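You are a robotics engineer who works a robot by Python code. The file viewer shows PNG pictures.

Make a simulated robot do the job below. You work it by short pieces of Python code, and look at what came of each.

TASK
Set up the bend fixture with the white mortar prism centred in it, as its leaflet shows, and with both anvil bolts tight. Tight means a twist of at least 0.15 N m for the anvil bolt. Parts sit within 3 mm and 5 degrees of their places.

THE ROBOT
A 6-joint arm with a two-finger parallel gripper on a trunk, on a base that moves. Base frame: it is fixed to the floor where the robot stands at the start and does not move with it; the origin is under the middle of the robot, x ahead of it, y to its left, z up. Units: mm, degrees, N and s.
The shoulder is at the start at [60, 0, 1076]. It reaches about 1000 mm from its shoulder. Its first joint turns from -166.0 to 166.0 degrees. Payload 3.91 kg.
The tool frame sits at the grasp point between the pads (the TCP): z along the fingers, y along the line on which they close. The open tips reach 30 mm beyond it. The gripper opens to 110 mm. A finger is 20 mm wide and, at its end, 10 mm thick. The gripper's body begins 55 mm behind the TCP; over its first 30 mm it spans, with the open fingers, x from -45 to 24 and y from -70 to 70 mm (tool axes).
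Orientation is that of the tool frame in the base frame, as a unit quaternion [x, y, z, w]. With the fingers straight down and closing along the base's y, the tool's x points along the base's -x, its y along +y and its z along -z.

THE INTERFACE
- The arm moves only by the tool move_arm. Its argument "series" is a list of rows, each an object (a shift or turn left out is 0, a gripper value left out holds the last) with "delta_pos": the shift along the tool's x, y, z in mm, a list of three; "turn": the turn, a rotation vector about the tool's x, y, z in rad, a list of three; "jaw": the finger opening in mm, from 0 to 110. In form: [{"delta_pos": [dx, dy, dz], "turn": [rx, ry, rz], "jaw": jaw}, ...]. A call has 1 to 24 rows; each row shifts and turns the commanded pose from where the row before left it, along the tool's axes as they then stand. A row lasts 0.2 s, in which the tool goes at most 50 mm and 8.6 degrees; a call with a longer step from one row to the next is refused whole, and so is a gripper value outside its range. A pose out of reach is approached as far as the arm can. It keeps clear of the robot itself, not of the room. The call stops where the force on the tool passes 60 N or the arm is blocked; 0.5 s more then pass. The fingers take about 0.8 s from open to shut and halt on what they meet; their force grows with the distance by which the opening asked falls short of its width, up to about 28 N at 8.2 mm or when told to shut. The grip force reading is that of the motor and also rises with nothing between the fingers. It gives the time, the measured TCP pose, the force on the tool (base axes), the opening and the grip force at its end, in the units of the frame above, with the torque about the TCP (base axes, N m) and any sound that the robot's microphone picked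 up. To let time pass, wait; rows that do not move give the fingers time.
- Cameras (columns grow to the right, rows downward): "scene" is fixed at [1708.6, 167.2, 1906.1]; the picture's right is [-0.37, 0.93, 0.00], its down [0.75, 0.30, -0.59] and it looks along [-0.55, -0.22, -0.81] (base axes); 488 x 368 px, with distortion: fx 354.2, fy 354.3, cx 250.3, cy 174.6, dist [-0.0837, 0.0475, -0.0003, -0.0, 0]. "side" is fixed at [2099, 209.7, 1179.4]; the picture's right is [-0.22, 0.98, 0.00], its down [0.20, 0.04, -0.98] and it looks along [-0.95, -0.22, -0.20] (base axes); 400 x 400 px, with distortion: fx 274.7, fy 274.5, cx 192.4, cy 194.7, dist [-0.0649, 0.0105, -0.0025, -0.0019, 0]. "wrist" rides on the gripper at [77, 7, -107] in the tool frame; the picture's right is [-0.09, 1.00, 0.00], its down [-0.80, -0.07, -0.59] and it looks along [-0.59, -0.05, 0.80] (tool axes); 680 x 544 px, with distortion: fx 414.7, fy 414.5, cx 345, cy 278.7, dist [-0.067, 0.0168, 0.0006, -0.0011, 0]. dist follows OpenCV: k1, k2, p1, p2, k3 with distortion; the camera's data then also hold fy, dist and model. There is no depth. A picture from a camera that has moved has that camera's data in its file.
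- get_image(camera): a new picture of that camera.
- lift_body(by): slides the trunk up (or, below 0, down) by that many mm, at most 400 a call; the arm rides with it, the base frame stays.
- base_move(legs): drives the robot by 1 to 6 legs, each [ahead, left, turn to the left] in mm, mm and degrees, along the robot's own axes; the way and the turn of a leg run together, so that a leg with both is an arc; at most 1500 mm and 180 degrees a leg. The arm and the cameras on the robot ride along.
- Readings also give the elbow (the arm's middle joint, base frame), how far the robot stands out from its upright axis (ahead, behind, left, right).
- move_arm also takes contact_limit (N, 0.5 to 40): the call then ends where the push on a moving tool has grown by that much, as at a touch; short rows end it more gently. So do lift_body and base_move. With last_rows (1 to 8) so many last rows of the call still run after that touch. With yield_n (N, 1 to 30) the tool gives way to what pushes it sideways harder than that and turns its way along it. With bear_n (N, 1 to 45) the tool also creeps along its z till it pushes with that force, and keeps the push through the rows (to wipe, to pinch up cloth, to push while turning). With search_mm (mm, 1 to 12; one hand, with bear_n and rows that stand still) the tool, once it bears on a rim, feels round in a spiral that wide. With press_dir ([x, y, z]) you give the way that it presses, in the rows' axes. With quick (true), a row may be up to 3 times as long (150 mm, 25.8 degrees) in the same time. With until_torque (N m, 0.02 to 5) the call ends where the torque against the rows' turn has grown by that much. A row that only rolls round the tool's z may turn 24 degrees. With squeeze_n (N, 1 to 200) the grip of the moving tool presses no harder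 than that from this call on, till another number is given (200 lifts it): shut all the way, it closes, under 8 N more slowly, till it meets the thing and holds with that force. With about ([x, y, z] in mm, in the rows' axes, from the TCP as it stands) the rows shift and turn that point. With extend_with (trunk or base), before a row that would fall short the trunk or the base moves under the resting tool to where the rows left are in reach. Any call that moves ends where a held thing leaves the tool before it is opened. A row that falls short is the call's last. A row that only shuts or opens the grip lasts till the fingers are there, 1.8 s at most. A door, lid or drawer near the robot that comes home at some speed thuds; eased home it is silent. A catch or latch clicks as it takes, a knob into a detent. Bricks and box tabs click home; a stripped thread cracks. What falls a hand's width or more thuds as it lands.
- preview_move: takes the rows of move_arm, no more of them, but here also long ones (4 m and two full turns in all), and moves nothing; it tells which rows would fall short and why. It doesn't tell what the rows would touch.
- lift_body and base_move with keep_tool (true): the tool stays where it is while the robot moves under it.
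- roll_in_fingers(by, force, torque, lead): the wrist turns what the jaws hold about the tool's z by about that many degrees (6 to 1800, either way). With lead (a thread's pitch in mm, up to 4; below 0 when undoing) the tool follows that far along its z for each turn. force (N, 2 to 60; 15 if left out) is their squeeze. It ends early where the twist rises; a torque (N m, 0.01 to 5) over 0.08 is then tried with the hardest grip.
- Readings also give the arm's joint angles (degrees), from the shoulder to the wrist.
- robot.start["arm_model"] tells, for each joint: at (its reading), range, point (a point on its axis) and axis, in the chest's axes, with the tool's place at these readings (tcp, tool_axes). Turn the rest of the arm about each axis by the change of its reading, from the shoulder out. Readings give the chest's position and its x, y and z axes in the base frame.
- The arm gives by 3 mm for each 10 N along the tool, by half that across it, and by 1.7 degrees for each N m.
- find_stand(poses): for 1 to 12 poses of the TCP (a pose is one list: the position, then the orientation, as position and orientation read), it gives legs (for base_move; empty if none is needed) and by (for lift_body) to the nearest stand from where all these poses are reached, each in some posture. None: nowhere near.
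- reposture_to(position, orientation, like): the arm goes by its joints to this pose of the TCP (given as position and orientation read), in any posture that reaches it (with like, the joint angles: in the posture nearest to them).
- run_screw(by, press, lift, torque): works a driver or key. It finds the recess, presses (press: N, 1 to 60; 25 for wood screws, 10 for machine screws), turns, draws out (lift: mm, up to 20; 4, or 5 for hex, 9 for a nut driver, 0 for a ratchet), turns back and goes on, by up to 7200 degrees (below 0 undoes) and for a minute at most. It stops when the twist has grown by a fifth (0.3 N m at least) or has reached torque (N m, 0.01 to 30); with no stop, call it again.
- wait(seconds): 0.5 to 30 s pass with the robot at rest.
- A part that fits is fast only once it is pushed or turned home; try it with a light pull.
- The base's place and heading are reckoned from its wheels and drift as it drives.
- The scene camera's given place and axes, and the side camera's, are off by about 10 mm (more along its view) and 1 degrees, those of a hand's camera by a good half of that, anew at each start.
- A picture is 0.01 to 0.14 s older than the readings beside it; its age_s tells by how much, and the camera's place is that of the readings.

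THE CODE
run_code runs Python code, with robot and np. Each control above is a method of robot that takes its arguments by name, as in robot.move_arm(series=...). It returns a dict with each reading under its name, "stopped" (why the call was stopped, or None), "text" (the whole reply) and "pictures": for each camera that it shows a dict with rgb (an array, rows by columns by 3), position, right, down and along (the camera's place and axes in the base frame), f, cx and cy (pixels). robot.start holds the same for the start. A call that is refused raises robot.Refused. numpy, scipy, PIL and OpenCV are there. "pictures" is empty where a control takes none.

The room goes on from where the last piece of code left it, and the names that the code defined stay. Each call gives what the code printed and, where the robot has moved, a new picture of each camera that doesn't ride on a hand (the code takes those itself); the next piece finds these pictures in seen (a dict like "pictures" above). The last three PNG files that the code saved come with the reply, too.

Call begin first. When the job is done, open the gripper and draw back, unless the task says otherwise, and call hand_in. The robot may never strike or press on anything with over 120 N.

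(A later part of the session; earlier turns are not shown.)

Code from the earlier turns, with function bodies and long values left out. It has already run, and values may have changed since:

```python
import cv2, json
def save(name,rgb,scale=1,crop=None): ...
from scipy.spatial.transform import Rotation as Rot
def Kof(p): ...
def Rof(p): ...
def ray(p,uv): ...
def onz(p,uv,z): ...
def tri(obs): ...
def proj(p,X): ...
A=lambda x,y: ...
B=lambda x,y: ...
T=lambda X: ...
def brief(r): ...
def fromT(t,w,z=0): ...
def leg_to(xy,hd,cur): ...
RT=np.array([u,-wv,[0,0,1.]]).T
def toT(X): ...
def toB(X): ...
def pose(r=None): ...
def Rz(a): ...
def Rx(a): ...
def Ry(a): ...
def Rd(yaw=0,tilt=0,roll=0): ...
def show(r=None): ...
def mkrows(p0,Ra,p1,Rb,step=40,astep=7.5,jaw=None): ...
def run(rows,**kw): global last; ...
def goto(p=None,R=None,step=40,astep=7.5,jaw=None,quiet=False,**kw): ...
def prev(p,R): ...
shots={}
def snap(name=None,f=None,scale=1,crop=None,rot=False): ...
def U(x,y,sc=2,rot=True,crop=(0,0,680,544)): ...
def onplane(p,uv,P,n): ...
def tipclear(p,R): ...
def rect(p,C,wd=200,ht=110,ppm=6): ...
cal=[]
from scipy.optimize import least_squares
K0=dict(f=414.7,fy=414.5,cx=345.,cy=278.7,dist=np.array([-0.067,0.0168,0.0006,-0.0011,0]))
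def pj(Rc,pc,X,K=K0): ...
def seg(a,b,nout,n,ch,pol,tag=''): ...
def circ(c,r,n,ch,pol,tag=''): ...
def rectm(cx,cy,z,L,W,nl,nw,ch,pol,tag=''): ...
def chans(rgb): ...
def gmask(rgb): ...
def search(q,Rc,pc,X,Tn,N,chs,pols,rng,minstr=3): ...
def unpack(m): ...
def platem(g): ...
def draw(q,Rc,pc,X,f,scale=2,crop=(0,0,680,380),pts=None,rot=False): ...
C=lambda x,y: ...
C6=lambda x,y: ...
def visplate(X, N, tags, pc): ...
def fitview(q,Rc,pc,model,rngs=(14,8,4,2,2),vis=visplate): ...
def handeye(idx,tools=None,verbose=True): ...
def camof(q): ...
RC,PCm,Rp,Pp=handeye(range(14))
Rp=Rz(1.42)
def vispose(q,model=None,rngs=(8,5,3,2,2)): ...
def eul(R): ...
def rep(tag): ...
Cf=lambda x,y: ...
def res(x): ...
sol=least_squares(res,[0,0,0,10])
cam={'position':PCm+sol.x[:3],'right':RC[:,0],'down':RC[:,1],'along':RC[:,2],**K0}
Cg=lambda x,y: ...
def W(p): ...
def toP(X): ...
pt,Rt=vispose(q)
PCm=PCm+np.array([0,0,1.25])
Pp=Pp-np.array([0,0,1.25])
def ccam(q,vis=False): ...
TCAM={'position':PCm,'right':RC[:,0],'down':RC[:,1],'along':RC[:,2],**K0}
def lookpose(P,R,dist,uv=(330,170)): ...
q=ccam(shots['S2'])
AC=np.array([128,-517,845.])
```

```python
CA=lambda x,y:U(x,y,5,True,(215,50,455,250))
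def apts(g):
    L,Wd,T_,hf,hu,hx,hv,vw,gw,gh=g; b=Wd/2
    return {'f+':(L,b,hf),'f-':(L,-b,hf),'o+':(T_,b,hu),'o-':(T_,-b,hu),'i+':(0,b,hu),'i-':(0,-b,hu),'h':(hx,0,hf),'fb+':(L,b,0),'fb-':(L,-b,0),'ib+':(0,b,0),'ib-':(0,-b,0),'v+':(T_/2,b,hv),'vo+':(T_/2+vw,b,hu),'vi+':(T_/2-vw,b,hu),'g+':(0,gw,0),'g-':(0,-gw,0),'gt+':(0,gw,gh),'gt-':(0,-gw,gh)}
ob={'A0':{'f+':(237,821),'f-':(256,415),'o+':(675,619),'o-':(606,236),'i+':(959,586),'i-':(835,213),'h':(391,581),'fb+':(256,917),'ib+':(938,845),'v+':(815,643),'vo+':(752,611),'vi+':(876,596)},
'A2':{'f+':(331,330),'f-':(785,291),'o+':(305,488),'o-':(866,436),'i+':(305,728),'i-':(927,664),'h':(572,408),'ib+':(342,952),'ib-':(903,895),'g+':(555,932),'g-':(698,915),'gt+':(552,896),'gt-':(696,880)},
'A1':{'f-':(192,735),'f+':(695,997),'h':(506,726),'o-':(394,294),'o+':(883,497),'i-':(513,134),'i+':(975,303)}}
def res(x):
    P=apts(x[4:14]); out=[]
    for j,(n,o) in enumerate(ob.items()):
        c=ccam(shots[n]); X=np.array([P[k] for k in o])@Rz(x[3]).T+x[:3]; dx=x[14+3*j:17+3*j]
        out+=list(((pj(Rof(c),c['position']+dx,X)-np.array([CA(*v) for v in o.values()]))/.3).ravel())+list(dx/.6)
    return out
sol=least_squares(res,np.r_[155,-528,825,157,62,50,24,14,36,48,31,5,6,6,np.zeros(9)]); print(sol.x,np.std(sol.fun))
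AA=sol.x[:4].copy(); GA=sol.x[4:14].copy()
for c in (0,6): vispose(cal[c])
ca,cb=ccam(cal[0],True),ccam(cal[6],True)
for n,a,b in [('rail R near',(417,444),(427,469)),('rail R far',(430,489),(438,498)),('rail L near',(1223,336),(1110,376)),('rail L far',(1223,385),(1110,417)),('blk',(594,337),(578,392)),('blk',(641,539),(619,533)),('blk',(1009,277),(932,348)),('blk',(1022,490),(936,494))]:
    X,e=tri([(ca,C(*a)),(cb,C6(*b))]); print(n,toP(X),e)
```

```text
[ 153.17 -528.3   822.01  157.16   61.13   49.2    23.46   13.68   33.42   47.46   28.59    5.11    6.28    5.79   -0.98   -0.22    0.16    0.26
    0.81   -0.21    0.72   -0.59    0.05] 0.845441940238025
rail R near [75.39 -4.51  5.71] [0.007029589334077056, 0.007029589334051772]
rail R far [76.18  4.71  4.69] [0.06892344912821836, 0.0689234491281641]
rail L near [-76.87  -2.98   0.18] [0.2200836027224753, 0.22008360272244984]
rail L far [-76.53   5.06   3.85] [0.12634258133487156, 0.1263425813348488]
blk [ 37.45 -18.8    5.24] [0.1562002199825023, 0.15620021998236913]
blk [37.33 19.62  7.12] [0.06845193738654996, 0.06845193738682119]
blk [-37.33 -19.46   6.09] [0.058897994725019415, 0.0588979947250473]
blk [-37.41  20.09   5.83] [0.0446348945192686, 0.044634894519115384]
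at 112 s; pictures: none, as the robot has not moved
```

```python
GAn=np.array([62,50,24,14,34,48,29,5,6.4,6.])
def anvwire(g=GAn):
    L,Wd,T_,hf,hu,hx,hv,vw,gw,gh=g; b=Wd/2
    prof=[(0,0),(L,0),(L,hf),(T_,hf),(T_,hu),(T_/2+vw,hu),(T_/2,hv),(T_/2-vw,hu),(0,hu)]
    E=[]
    for i,(x,z) in enumerate(prof):
        x2,z2=prof[(i+1)%len(prof)]
        E+=[((x,b,z),(x2,b,z2)),((x,-b,z),(x2,-b,z2)),((x,b,z),(x,-b,z))]
    pts=[np.array(a)+(np.array(c)-np.array(a))*t for a,c in E for t in np.linspace(0,1,max(2,int(np.linalg.norm(np.array(a)-np.array(c))/3)))]
    pts+=[(hx+4.5*np.cos(a),4.5*np.sin(a),hf) for a in np.arange(12)*np.pi/6]
    return np.array(pts,float)
def over(q,Xw,f='a.png',scale=4,crop=(190,80,490,350),vis=False,rot=True):
    c=ccam(q,vis); return draw(q,Rof(c),c['position'],Xw,f,scale,crop,rot=rot)
def fine(p,R,tol=1.2,n=2,**kw):
    for i in range(n):
        q=snap(); c=ccam(q); tp=c['position']-q['tool'][1]@PCm; e=np.array(p)-tp
        ang=np.degrees(np.linalg.norm(Rot.from_matrix(R@q['tool'][1].T).as_rotvec()))
        if np.linalg.norm(e)<tol and ang<0.4: break
        goto(pose()[0]+e,R,quiet=True,step=10,**kw)
    return e
Ao=AA[:3]+Rz(AA[3])@[-.4,0,0]; gp=Ao+Rz(AA[3])@[19,0,0]; RA=Rd(AA[3]-90)
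goto([gp[0],gp[1],925],RA,jaw=80); goto([gp[0],gp[1],895],RA,step=15); print(fine([gp[0],gp[1],895],RA))
q=snap('A3'); over(q,anvwire()@Rz(AA[3]).T+Ao);
```

```text
t 113.3 P [ 137.66 -519.39  925.4 ] yaw/tilt/roll [66.74 -0.14 -0.08] F [-0.78  0.05 -0.8 ] Tq [ 0.02 -0.02  0.01] gap 80.1 grip 0.1 J [-54.5, 48.7, 0.0, 80.4, 0.0, 51.0, -10.4] stop: None
   >> ["joints allow a turn about the tool's z of: [180.0, -160.0]"]
t 114.2 P [ 134.6  -522.83  893.8 ] yaw/tilt/roll [67.35  0.33 -0.09] F [ 0.18 -0.24 -0.9 ] Tq [0.02 0.01 0.01] gap 80.1 grip 0.2 J [-54.9, 51.7, 0.0, 81.1, 0.0, 46.8, -10.6] stop: None
   >> ["joints allow a turn about the tool's z of: [180.0, -160.0]"]
[-2.06 -1.69 -0.55]
at 115 s; pictures: scene, side, a.png
```

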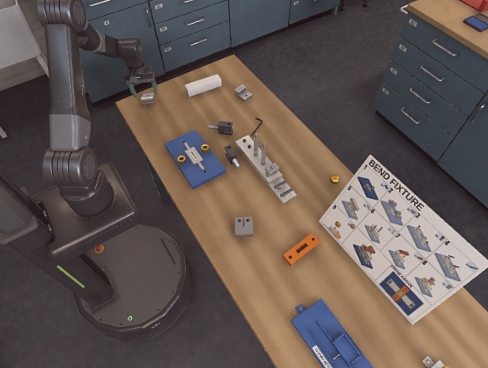

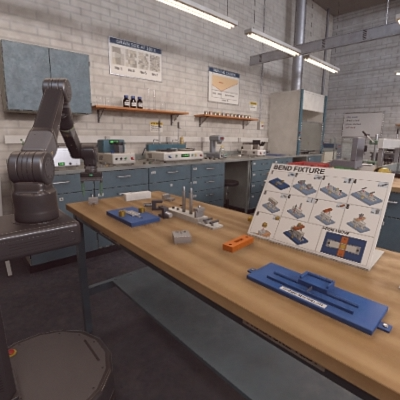

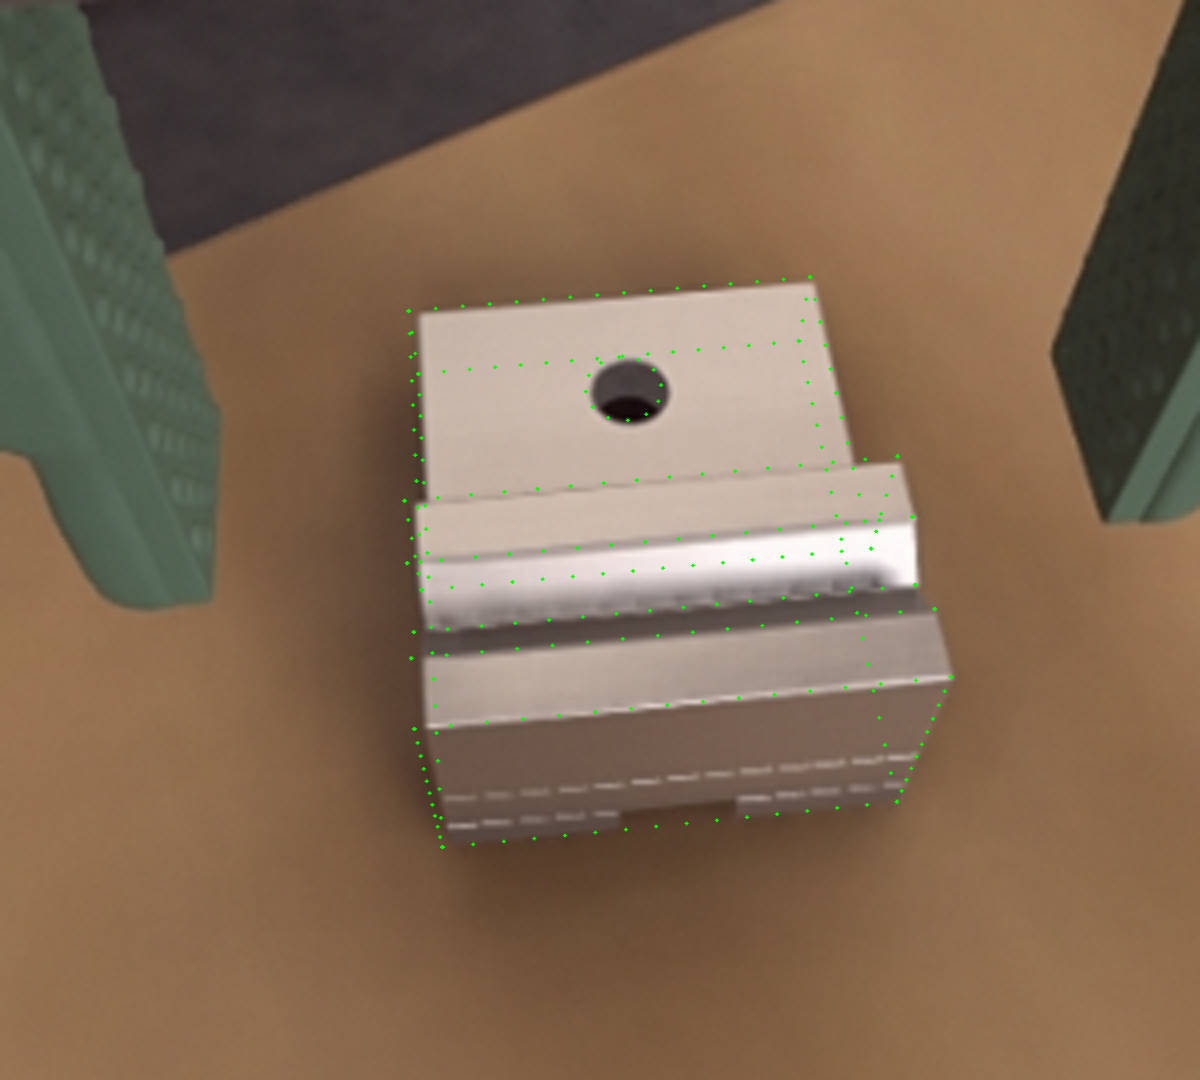

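```python
r=goto([gp[0],gp[1]+.5,857],RA,step=8,contact_limit=5)
run([{'jaw':0}]); run([{},{}]); show()
r=goto(pose()[0]+[0,0,40],None,step=8); last=robot.wait(seconds=.5); show()
q=snap('A4','a.png',4,(190,80,490,350),rot=True)
```

```text
t 117.5 P [ 135.84 -519.6   856.  ] yaw/tilt/roll [67.35 -0.06 -0.22] F [ 0.13  0.34 -0.4 ] Tq [-0.01  0.03 -0.02] gap 80.1 grip 0.0 J [-54.6, 55.8, 0.0, 81.0, -0.4, 43.0, -10.6] stop: None
   >> ["joints allow a turn about the tool's z of: [180.0, -160.0]"]
t 119.2 P [ 135.94 -519.4   856.2 ] yaw/tilt/roll [67.32 -0.17 -0.19] F [1.44 0.06 0.2 ] Tq [0.04 0.08 0.01] gap 49.9 grip 28.2 J [-54.6, 55.9, 0.0, 80.8, -0.3, 43.3, -10.7] stop: None
   >> ['mean force: [0.64, -0.7, 0.09]', "joints allow a turn about the tool's z of: [180.0, -160.0]"]
t 120.6 P [ 138.38 -521.58  896.1 ] yaw/tilt/roll [67.32 -0.17 -0.19] F [ 0.3   0.96 -4.2 ] Tq [-0.02  0.01 -0.02] gap 49.9 grip 27.8 J [-54.8, 51.6, 0.0, 80.9, -0.3, 47.6, -10.5] stop: None
   >> ["joints allow a turn about the tool's z of: [180.0, -160.0]"]
t 121.1 P [ 138.24 -521.56  895.7 ] yaw/tilt/roll [67.32 -0.17 -0.19] F [-0.03 -0.64 -4.9 ] Tq [-0.05 -0.03 -0.02] gap 49.9 grip 27.9 J [-54.8, 51.6, 0.0, 80.9, -0.3, 47.6, -10.5] stop: None
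   >> ['mean force: [0.5, 0.28, -4.73]']
at 121 s; pictures: scene, side, a.png
```

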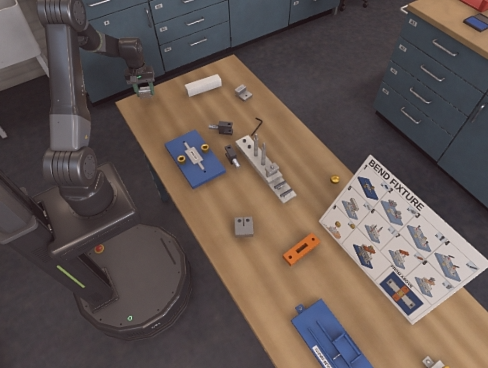

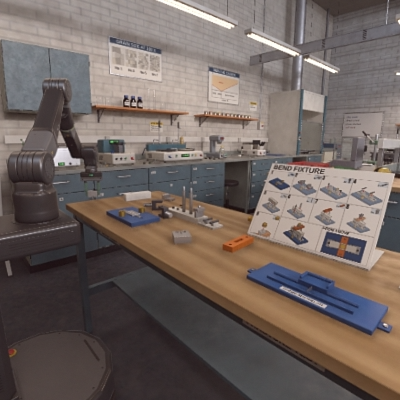

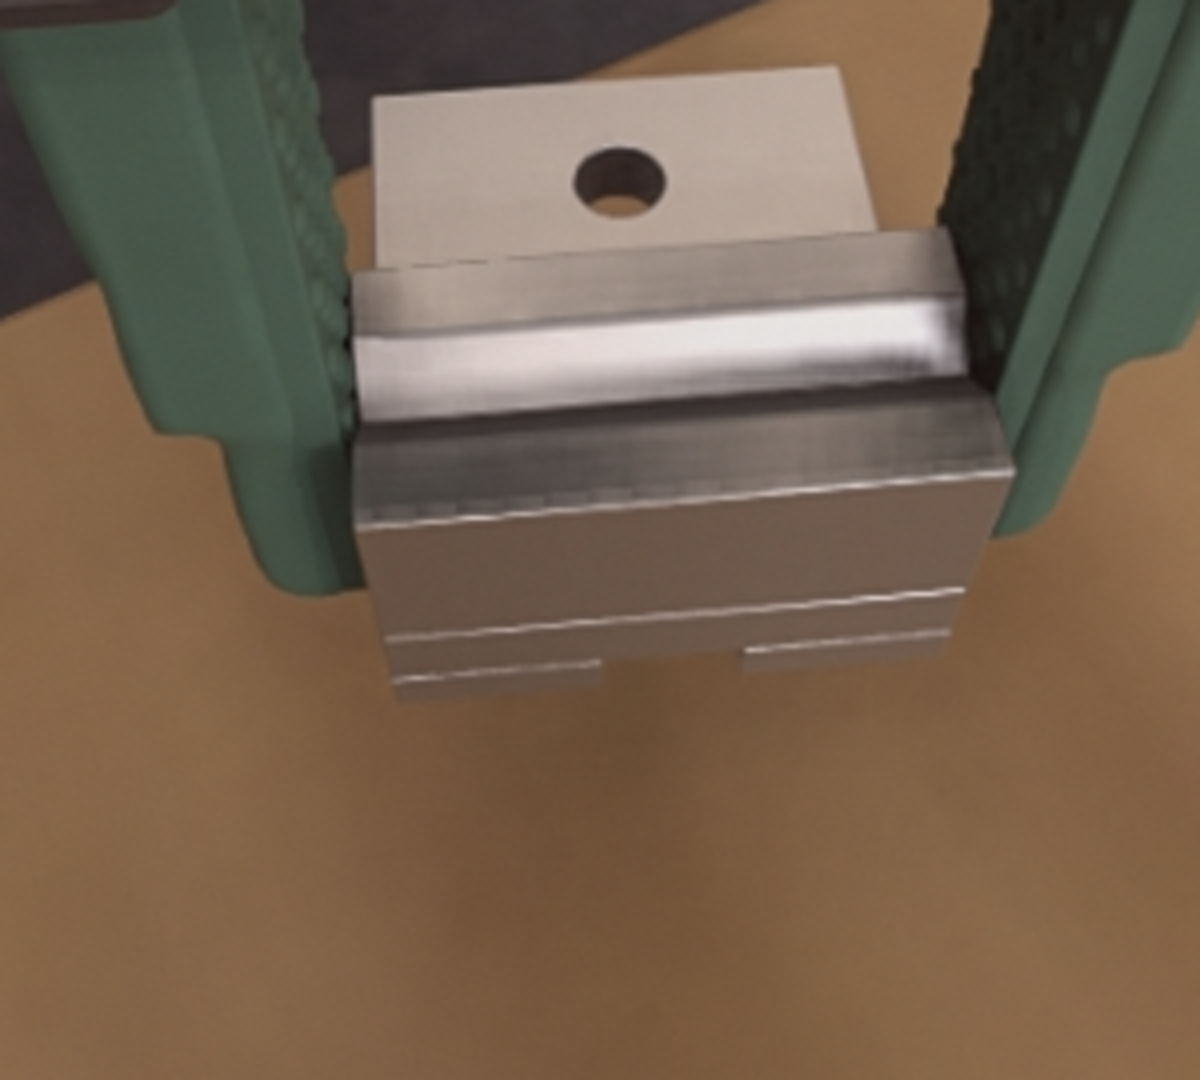

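```python
CB=lambda x,y:U(x,y,4,True,(190,80,490,350))
def pnp(X,uv,R,t,cam=None,prior=None):
    cam=cam or TCAM
    def res(x):
        out=((pj(Rof(cam),cam['position'],np.array(X)@(Rot.from_rotvec(x[:3]).as_matrix()@R).T+t+x[3:])-np.array(uv))/.3).ravel()
        return np.r_[out,x*prior] if prior is not None else out
    sol=least_squares(res,np.zeros(6),x_scale=[.01]*3+[1]*3)
    print('pnp rot',np.degrees(sol.x[:3]),'t',t+sol.x[3:],'rms px',np.std(sol.fun[:2*len(X)])*.3)
    return Rot.from_rotvec(sol.x[:3]).as_matrix()@R,t+sol.x[3:]
AP={k:np.array(v)+[.4,0,.3] for k,v in apts(GA).items()}
o={'f+':(372,98),'f-':(837,66),'h':(620,182),'o+':(353,272),'o-':(945,227),'i+':(357,528),'i-':(1014,471),'gt+':(601,660),'gt-':(745,651),'vo+':(354,338)}
Rin=np.array([[-1,0,0],[0,1,0],[0,0,-1.]])
Rh,th=pnp([AP[k] for k in o],[CB(*v) for v in o.values()],Rin,np.array([19,0,34.]))
def toolfor(Ro,po,Rh,th):  # object pose in plate frame -> tool pose in T
    R=Rp@Ro@Rh.T; return W(po)-R@th,R
pt,Rt=toolfor(Rz(180),[-40,0,45],Rh,th); print(pt,eul(Rt))
goto(pose()[0]+[0,0,45],None,step=20,quiet=True); goto([pt[0],pt[1],945],Rt,step=30); goto(pt,Rt,step=10)
q=snap('A5','a.png',2,rot=True); vp,vR=vispose(q); print(q['fit'][4].sum(),q['fit'][5],toP(vp+vR@th),Rot.from_matrix(Rp.T@vR@Rh).as_euler('ZXY',degrees=True))
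```

```text
pnp rot [-0.22 -0.02  0.2 ] t [18.69  0.09 35.19] rms px 0.28214783464473564
[ 470.15 -487.88  921.04] [91.62 -0.02 -0.22]
t 122.8 P [ 135.72 -520.79  941.3 ] yaw/tilt/roll [67.35 -0.2  -0.3 ] F [-0.28  0.04 -1.  ] Tq [-0.01 -0.06  0.01] gap 0.0 grip 21.6 J [-54.8, 47.2, 0.0, 79.8, -0.4, 53.1, -10.5] stop: stopped in row 1: the held thing left the tool; the commanded pose is now the measured one
   >> ["joints allow a turn about the tool's z of: [180.0, -160.0]", 'stopped in row 1: the held thing left the tool; the commanded pose is now the measured one']
t 131.1 P [ 470.58 -488.21  920.6 ] yaw/tilt/roll [91.17  0.3  -0.16] F [0.08 0.06 0.6 ] Tq [-0.01 -0.01  0.02] gap 0.0 grip 21.7 J [-19.4, 36.8, 0.0, 107.7, 0.3, 35.2, -70.3] stop: None
   >> ["joints allow a turn about the tool's z of: [240.0, -100.0]"]
102 0.05440294158129935 [-39.54  -0.69  45.27] [179.7    0.07  -0.32]
at 131 s; pictures: scene, side, a.png
```

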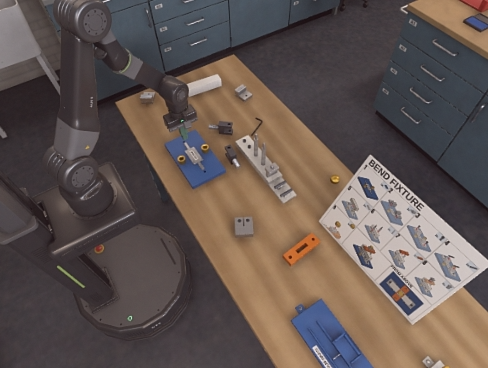

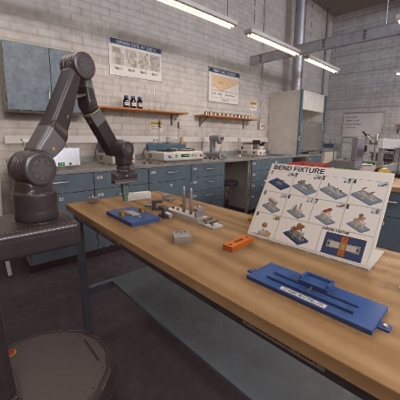

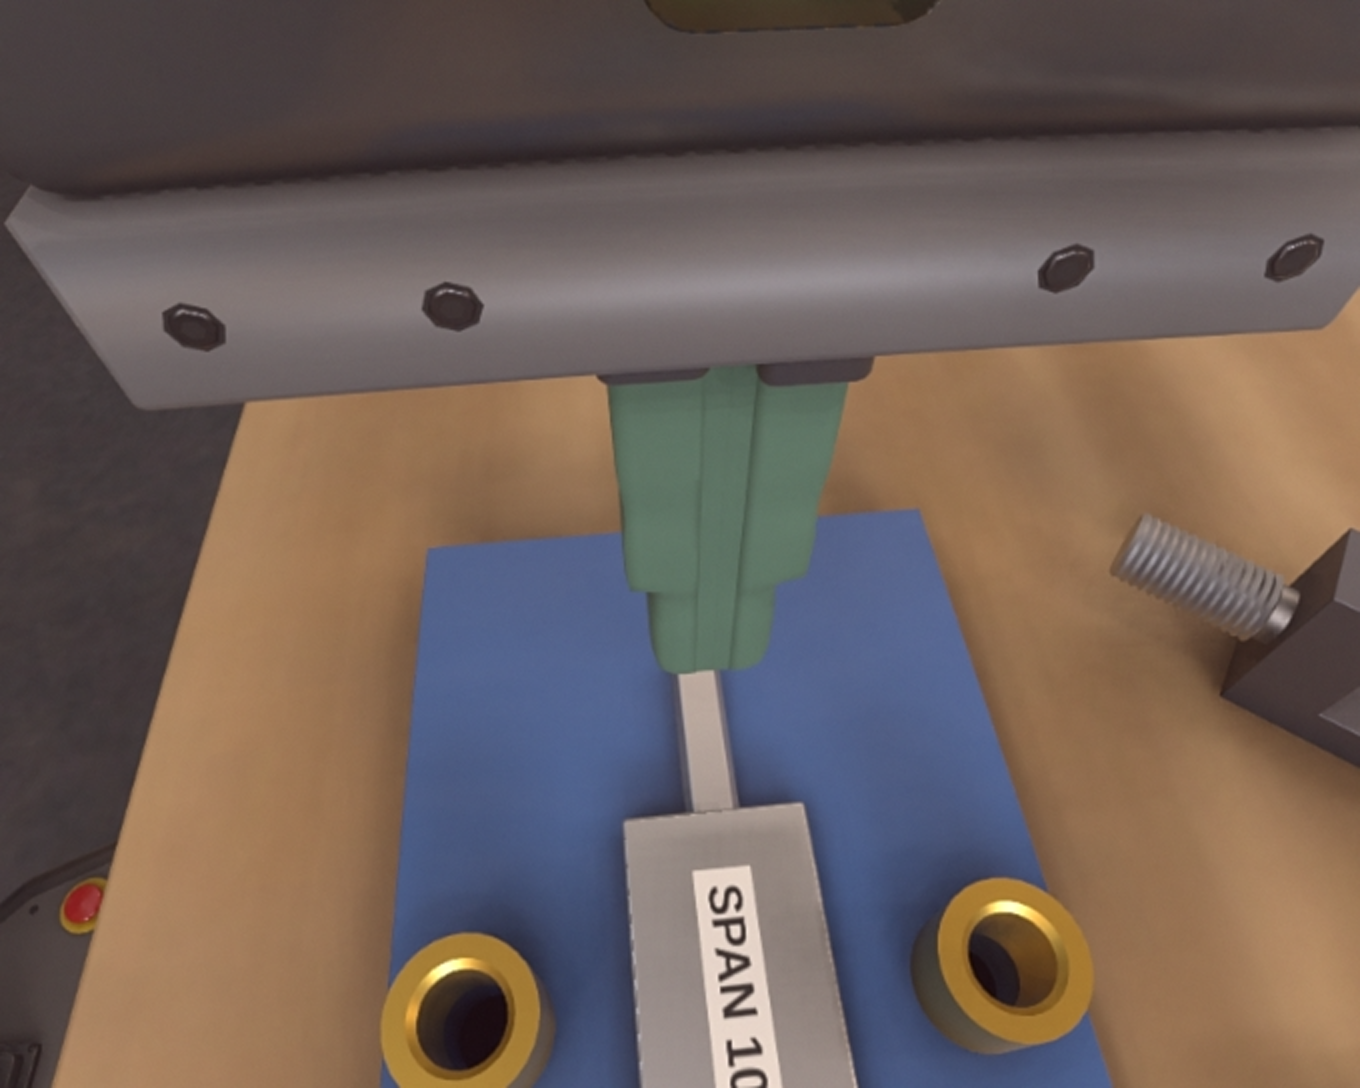

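```python
goto(pose()[0]+[0,0,50],None,jaw=100,quiet=True)
R=Rd(60,10); p=lookpose(AC,R,250,(335,150)); goto(p,R); q=snap('A6','a.png',4,(190,30,490,300),rot=True)
save('b.png',shots['A4']['rgb'],2)
```

```text
t 134.3 P [ 152.82 -531.13  969.5 ] yaw/tilt/roll [60.46  9.89  0.08] F [0.36 0.01 0.  ] Tq [ 0.01 -0.    0.02] gap 99.8 grip 0.0 J [-54.2, 39.8, 0.0, 88.8, 1.3, 41.5, -5.3] stop: None
   >> ["joints allow a turn about the tool's z of: [170.0, -160.0]"]
at 134 s; pictures: scene, side, a.png, b.png
```

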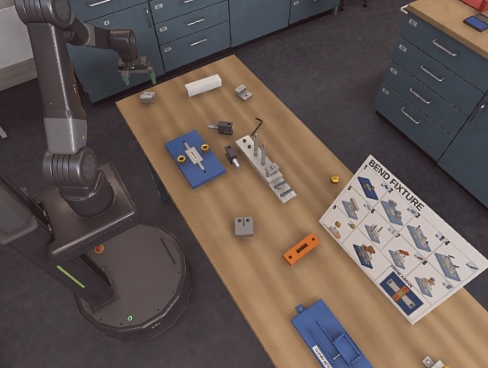

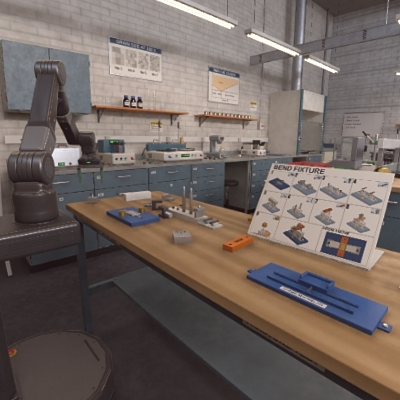

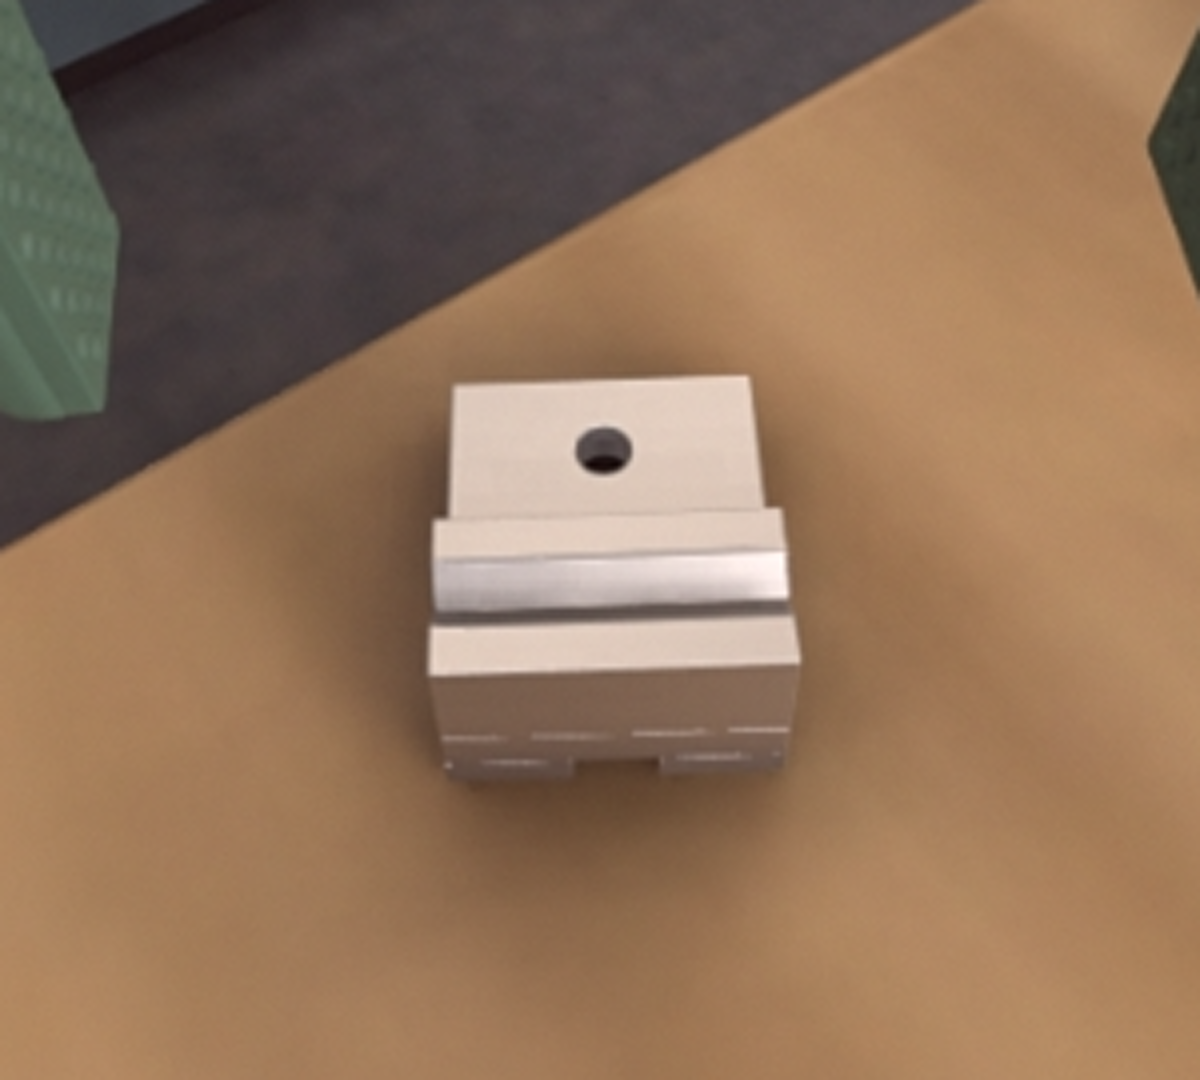

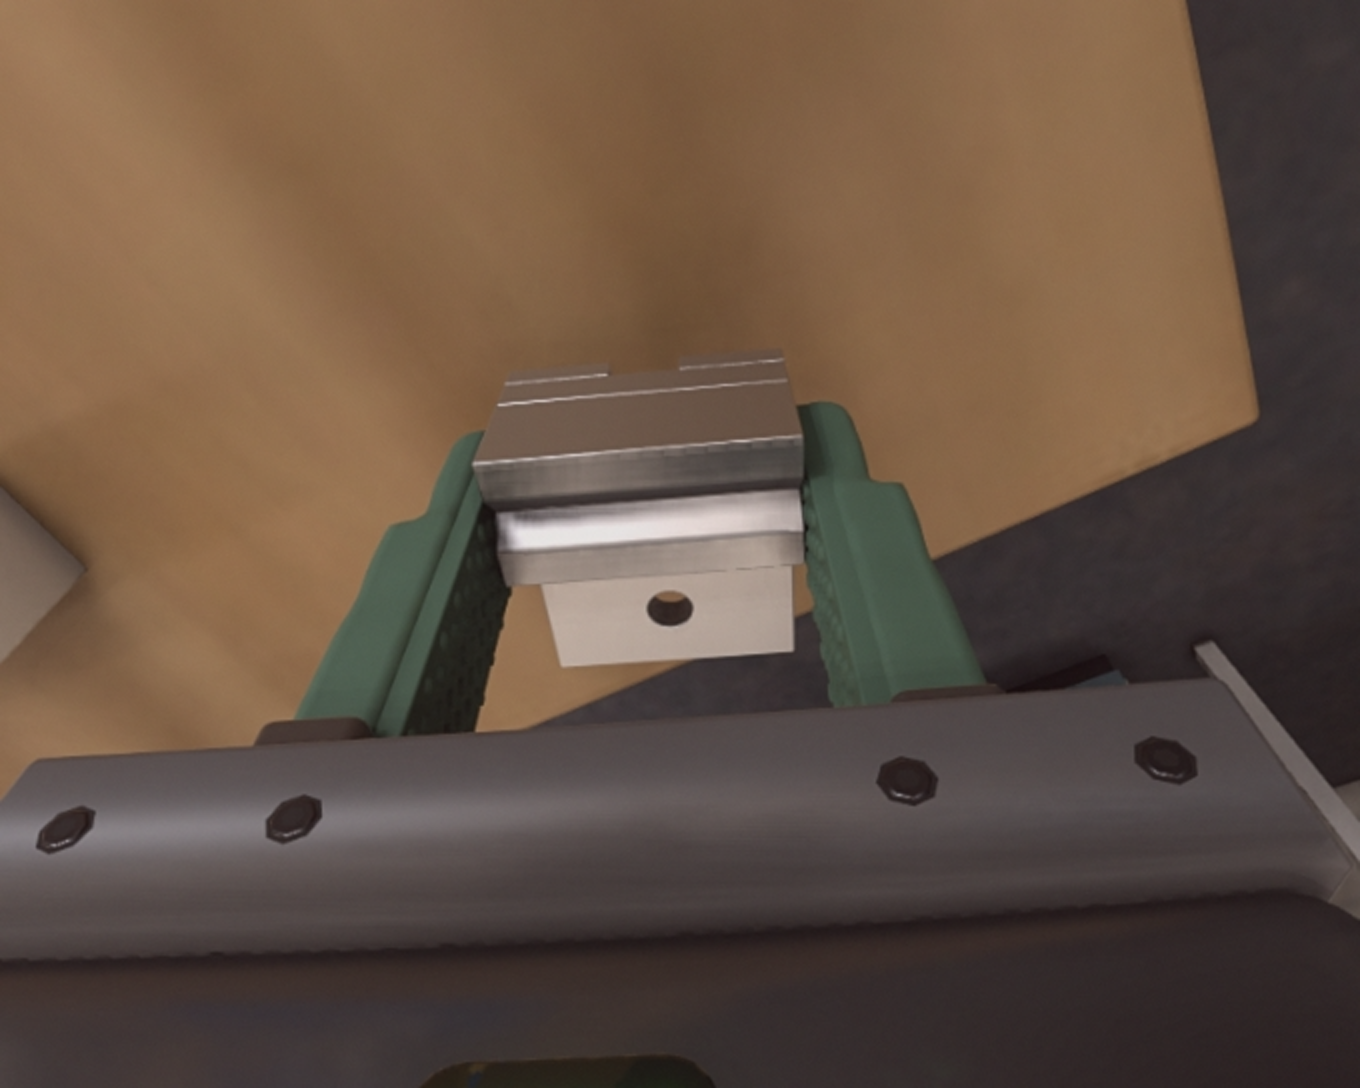

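```python
class Stop(Exception): pass
log=[]
def run(rows,ok=False,**kw):
    global last
    for i in range(0,len(rows),24):
        r=robot.move_arm(series=rows[i:i+24],**kw); last=r; log.append(r['text'])
        if any(k in r['text'] for k in ('sound','heard','thud','click')): print('SOUND',[l for l in r['text'].split('\n') if any(k in l for k in ('sound','heard','thud','click'))])
        if r['stopped']:
            if not ok: show(r); raise Stop(r['stopped'])
            break
    return r
def show(r=None):
    r=r or last; p,R=pose(r)
    print('t',r['time'],'P',p,'ytr',eul(R),'F',RT.T@np.array(r['contact_force']),'Tq',RT.T@np.array(r['wrist_torque']),'gap',r['finger_gap'],'grip',r['grasp_force'],'J7',r['joint angles'][-1])
    ex=[l for l in r['text'].split('\n') if l.split(':')[0] not in ('time','position','orientation','contact_force','wrist_torque','finger_gap','grasp_force','joint angles','elbow','trunk travel left (down, up)','robot x, y, heading','stands out','chest position','chest axes',"joints allow a turn about the tool's z of")]
    if ex: print('   >>',[e[:230] for e in ex])
def meanF(sec=.6):
    global last
    last=robot.wait(seconds=sec); l=[x for x in last['text'].split('\n') if x.startswith('mean force')][0]
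    return RT.T@np.array(json.loads(l.split(':')[1]))
CC=lambda x,y:U(x,y,4,True,(190,30,490,300))
o={'f+':(454,384),'f-':(750,376),'h':(604,450),'o+':(433,519),'o-':(782,508),'i+':(428,675),'i-':(801,661),'gt+':(573,761),'gt-':(659,758)}
Ra,ta=pnp([AP[k] for k in o],[CC(*v) for v in o.values()],Rz(153),Ao,ccam(shots['A6']),prior=np.array([200,200,0,0,0,0]))
ya=np.degrees(np.arctan2(Ra[1,0],Ra[0,0])); print(ya)
gp=ta+Ra@[22,0,0]; RA=Rd(ya-90)
goto([gp[0],gp[1],900],RA,jaw=80,step=20); print(fine([gp[0],gp[1],895],RA,n=1))
q=snap('A3'); over(q,anvwire()@Ra.T+ta);
```

```text
pnp rot [-0.11 -0.02 -6.36] t [ 143.25 -530.66  822.78] rms px 0.15788931829431832
146.63783956638378
t 135.6 P [ 126.42 -518.01  901.3 ] ytr [56.62  0.07 -0.25] F [-0.84  0.13  0.6 ] Tq [0.02 0.01 0.02] gap 79.7 grip 0.1 J7 0.7
[-0.89 -0.06 -6.51]
at 136 s; pictures: scene, side, a.png
```

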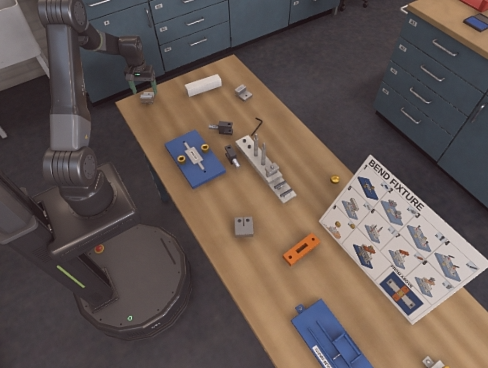

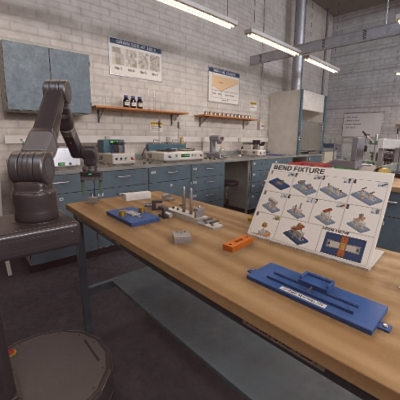

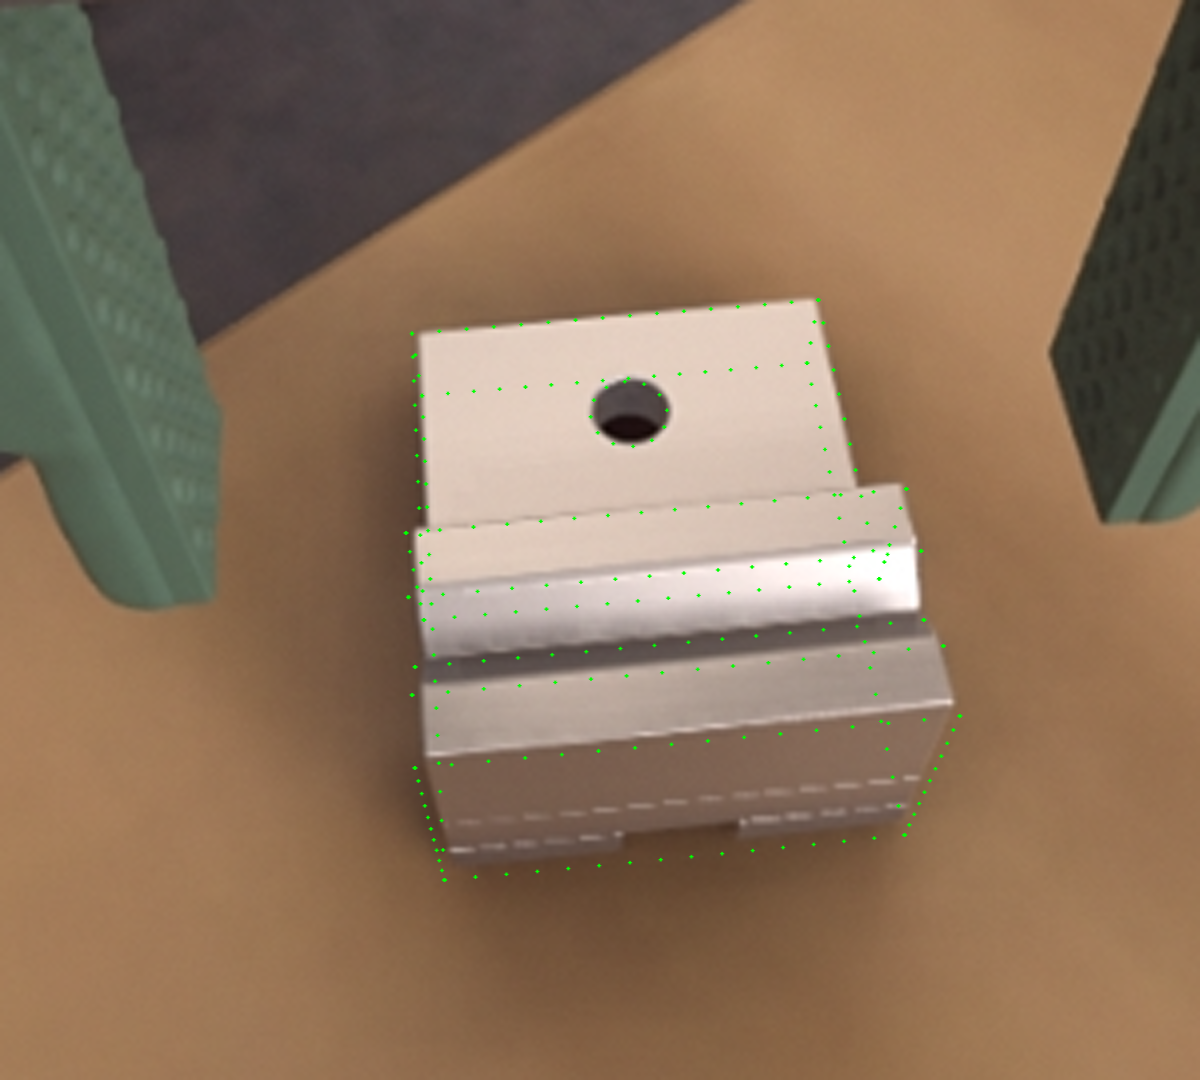

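```python
goto([gp[0],gp[1],862],RA,step=8,contact_limit=5)
run([{'jaw':0}]); run([{},{}]); show()
fr=[snap()]
for i in range(4):
    run([{'delta_pos':[0,0,.75]}]*2); F=meanF(); print(F,pose()[0],last['finger_gap'],last['grasp_force']); fr.append(snap())
    if F[2]>18: break
def shift(a,b,box):
    x0,y0,x1,y1=box; A_=cv2.cvtColor(a['rgb'],cv2.COLOR_RGB2GRAY).astype(np.float32); B_=cv2.cvtColor(b['rgb'],cv2.COLOR_RGB2GRAY).astype(np.float32)
    m=25; res=cv2.matchTemplate(B_[y0-m:y1+m,x0-m:x1+m],A_[y0:y1,x0:x1],cv2.TM_CCOEFF_NORMED); _,mx,_,(x,y)=cv2.minMaxLoc(res)
    f=lambda l,c,r:(l-r)/(2*(l-2*c+r))
    if 0<x<2*m and 0<y<2*m: return round(x-m+f(*res[y,x-1:x+2]),2),round(y-m+f(*res[y-1:y+2,x]),2),round(mx,2)
    return x-m,y-m,mx
print([shift(fr[0],f,(300,275,370,320)) for f in fr[1:]])
save('a.png',fr[-1]['rgb'],4,(190,80,490,350))
```

```text
t 138.7 P [ 125.74 -519.12  863.1 ] ytr [56.62 -0.09  0.13] F [-0.62  1.03  0.2 ] Tq [-0.01  0.    0.03] gap 79.7 grip 0.1 J7 -0.1
t 140.7 P [ 125.32 -518.19  862.5 ] ytr [56.51  0.13  0.09] F [-0.48 -1.21 -0.2 ] Tq [0.04 0.07 0.02] gap 49.8 grip 27.9 J7 0.3
   >> ['mean force: [0.31, -0.34, 0.12]']
[ 0.39 -0.32  4.72] [ 125.32 -518.19  862.5 ] 49.8 27.8
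[ 3.6  -1.69  7.58] [ 125.32 -518.19  862.5 ] 49.8 27.9
[ 5.14  0.3  11.73] [ 125.18 -518.17  862.5 ] 49.8 28.2
[ 3.46  1.99 13.96] [ 125.24 -518.25  862.5 ] 49.8 28.0
[(np.float32(-0.04), np.float32(0.02), 1.0), (np.float32(-0.07), np.float32(0.06), 1.0), (np.float32(-0.11), np.float32(0.12), 1.0), (np.float32(-0.16), np.float32(0.09), 1.0)]
at 146 s; pictures: scene, side, a.png
```

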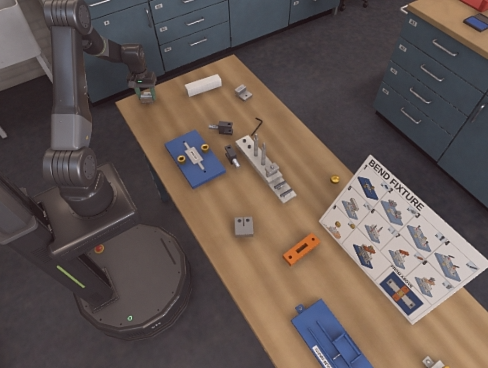

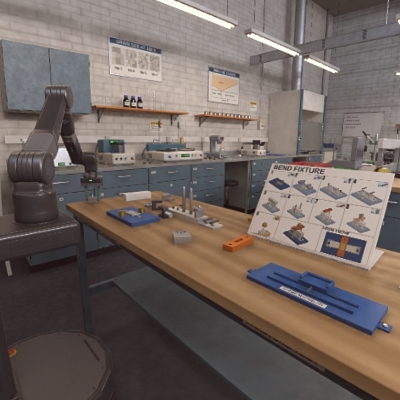

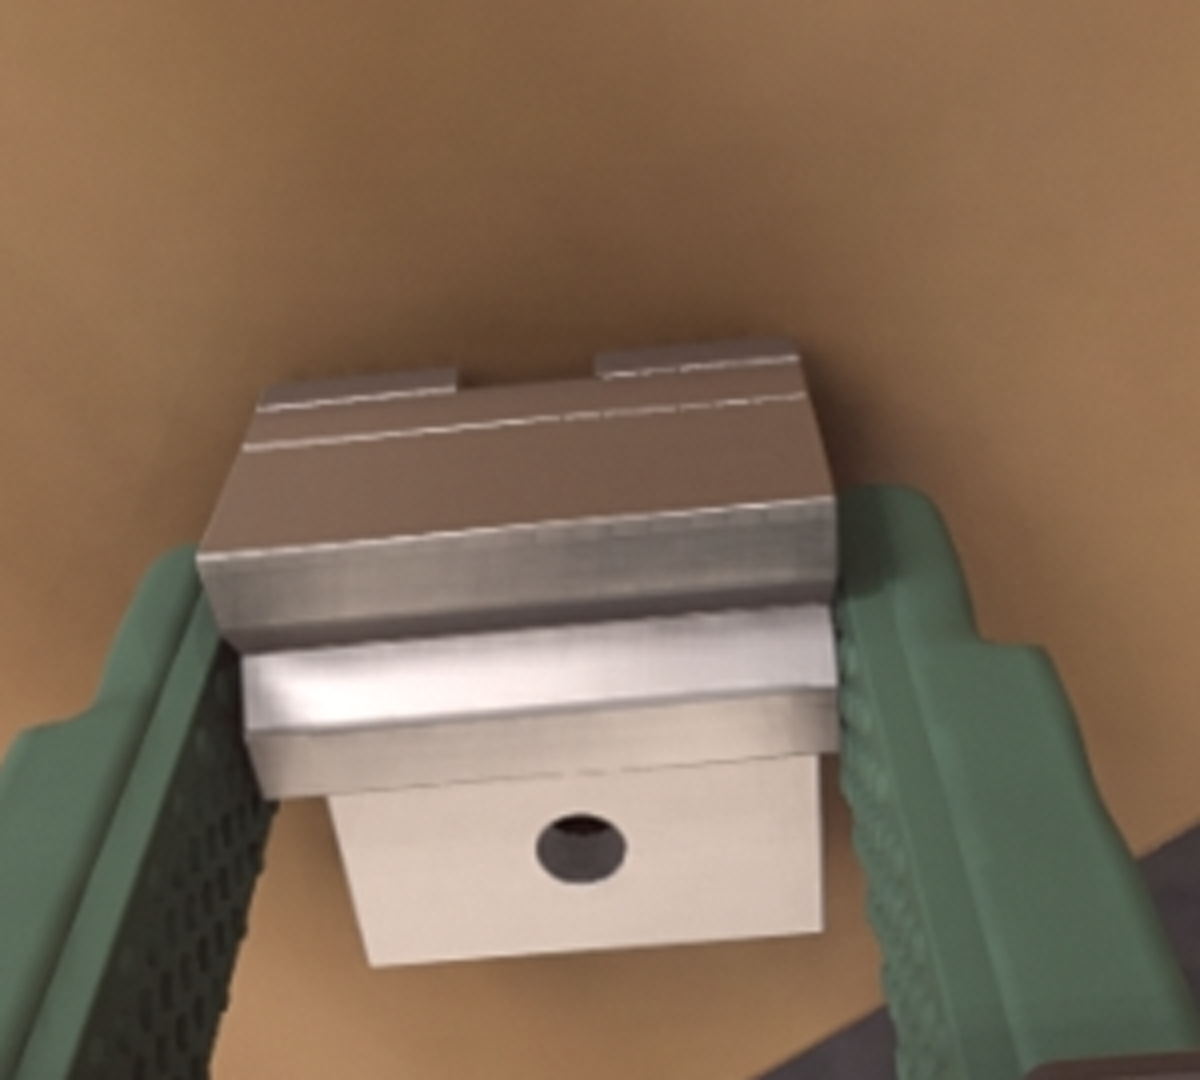

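```python
run([{'delta_pos':[0,0,-3]}]*2); print(meanF()); run([{'jaw':62}])
goto([gp[0],gp[1],856],RA,step=3,contact_limit=5)
run([{'jaw':0}]); run([{},{}]); show(); f0=snap()
goto(pose()[0]+[0,0,14],None,step=4); print(meanF(3)); f1=snap()
run([{'delta_pos':[0,0,-8]},{'delta_pos':[0,0,8]}]*3); print(meanF(2)); f2=snap('A4','a.png',4,(190,80,490,350),rot=True)
print(shift(f0,f1,(300,275,370,320)),shift(f0,f2,(300,275,370,320))); show()
```

```text
[0.59 0.08 0.99]
t 148.4 P [ 123.38 -519.1   856.4 ] ytr [56.51  0.09 -0.13] F [-0.01 -0.5  -0.4 ] Tq [-0.02 -0.    0.01] gap 61.7 grip 0.1 J7 0.5
t 150.2 P [ 123.35 -518.88  856.2 ] ytr [56.62 -0.13 -0.09] F [1.58 0.03 2.7 ] Tq [0.15 0.2  0.05] gap 50.1 grip 28.1 J7 0.4
   >> ['mean force: [0.86, 0.51, 2.33]']
t 151.3 P [ 123.56 -520.21  869.4 ] ytr [56.51 -0.13 -0.09] F [-0.85  0.49 -5.5 ] Tq [ 0.02 -0.02  0.02] gap 50.1 grip 27.5 J7 0.5
[-0.08  0.09 -4.83]
[ 0.15 -0.02 -4.82]
(np.float32(-0.03), np.float32(0.14), 0.98) (np.float32(-0.04), np.float32(0.14), 0.98)
t 157.9 P [ 125.42 -519.36  868.2 ] ytr [56.62 -0.25 -0.07] F [ 0.71  0.39 -4.2 ] Tq [-0.01 -0.03 -0.01] gap 50.1 grip 28.0 J7 0.4
   >> ['mean force: [0.11, 0.11, -4.82]']
at 158 s; pictures: scene, side, a.png
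```

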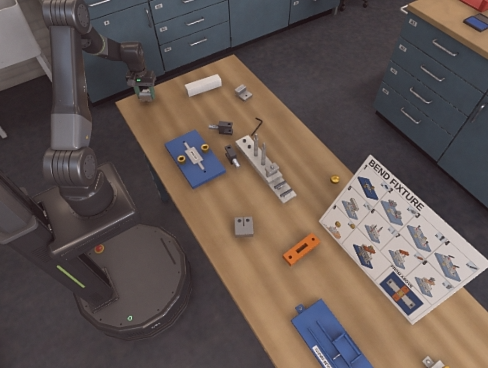

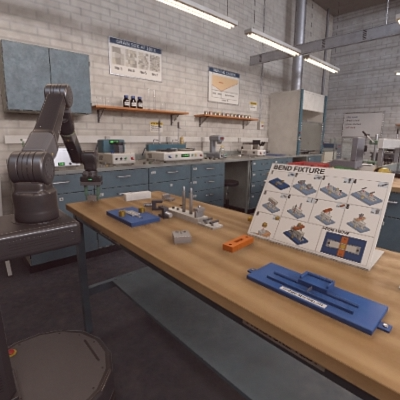

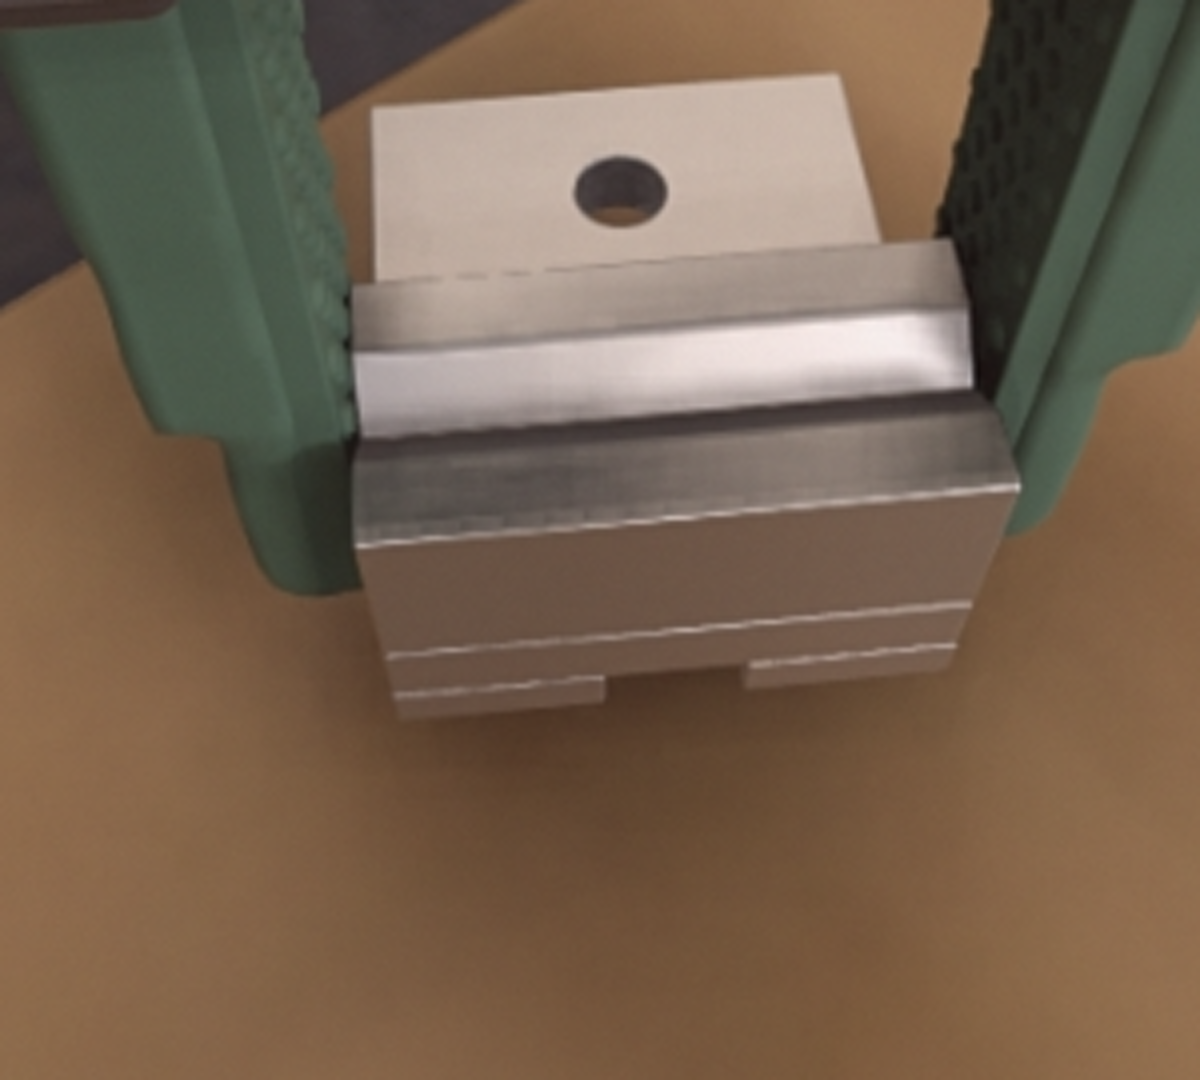

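```python
o={'f+':(371,107),'f-':(839,74),'h':(621,191),'o+':(352,286),'o-':(950,239),'i+':(356,548),'i-':(1020,488),'gt+':(605,677),'gt-':(746,666),'vo+':(353,354)}
Rh,th=pnp([AP[k] for k in o],[CB(*v) for v in o.values()],Rin,np.array([19,0,34.]))
pt,Rt=toolfor(Rz(180),[-41,0,15],Rh,th); print(pt,eul(Rt))
goto([330,-495,878],Rt,step=15,astep=4); goto([340,-492,893],Rt,step=6,quiet=True)
goto(pt+[0,0,2],Rt,step=12)
def held(q=None,f=None,rngs=(8,5,3,2,2)):
    q=q or snap(None,f,2,rot=True); vp,vR=vispose(q,rngs=rngs); po=toP(vp+vR@th); Ro=Rp.T@vR@Rh
    print('  held at',po,Rot.from_matrix(Ro).as_euler('ZXY',degrees=True),'n',q['fit'][4].sum(),'res %.2f'%q['fit'][5],'vis-read',vp-q['tool'][0]); return q,po,Ro
q,po,Ro=held(f='a.png'); print(shift(f2,q,(300,275,370,320)))
```

```text
pnp rot [-0.14 -0.19  0.09] t [20.31  0.07 34.84] rms px 0.2850729432504132
[ 467.43 -487.89  890.63] [91.51 -0.19 -0.14]
t 161.2 P [ 328.56 -494.07  879.8 ] ytr [91.43  0.    0.  ] F [ 0.71  0.39 -3.9 ] Tq [-0.   -0.03 -0.01] gap 50.1 grip 27.9 J7 -52.6
t 164.7 P [ 466.77 -489.24  894.  ] ytr [91.84 -0.22 -0.4 ] F [-0.37  0.35 -5.1 ] Tq [ 0.02 -0.05  0.02] gap 50.1 grip 28.0 J7 -69.1
  held at [-41.72  -0.28  18.36] [-179.67   -0.18   -0.04] n 88 res 0.08 vis-read [-0.01  0.83  0.01]
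(np.float32(0.04), np.float32(0.09), 0.95)
at 165 s; pictures: scene, side, a.png
```

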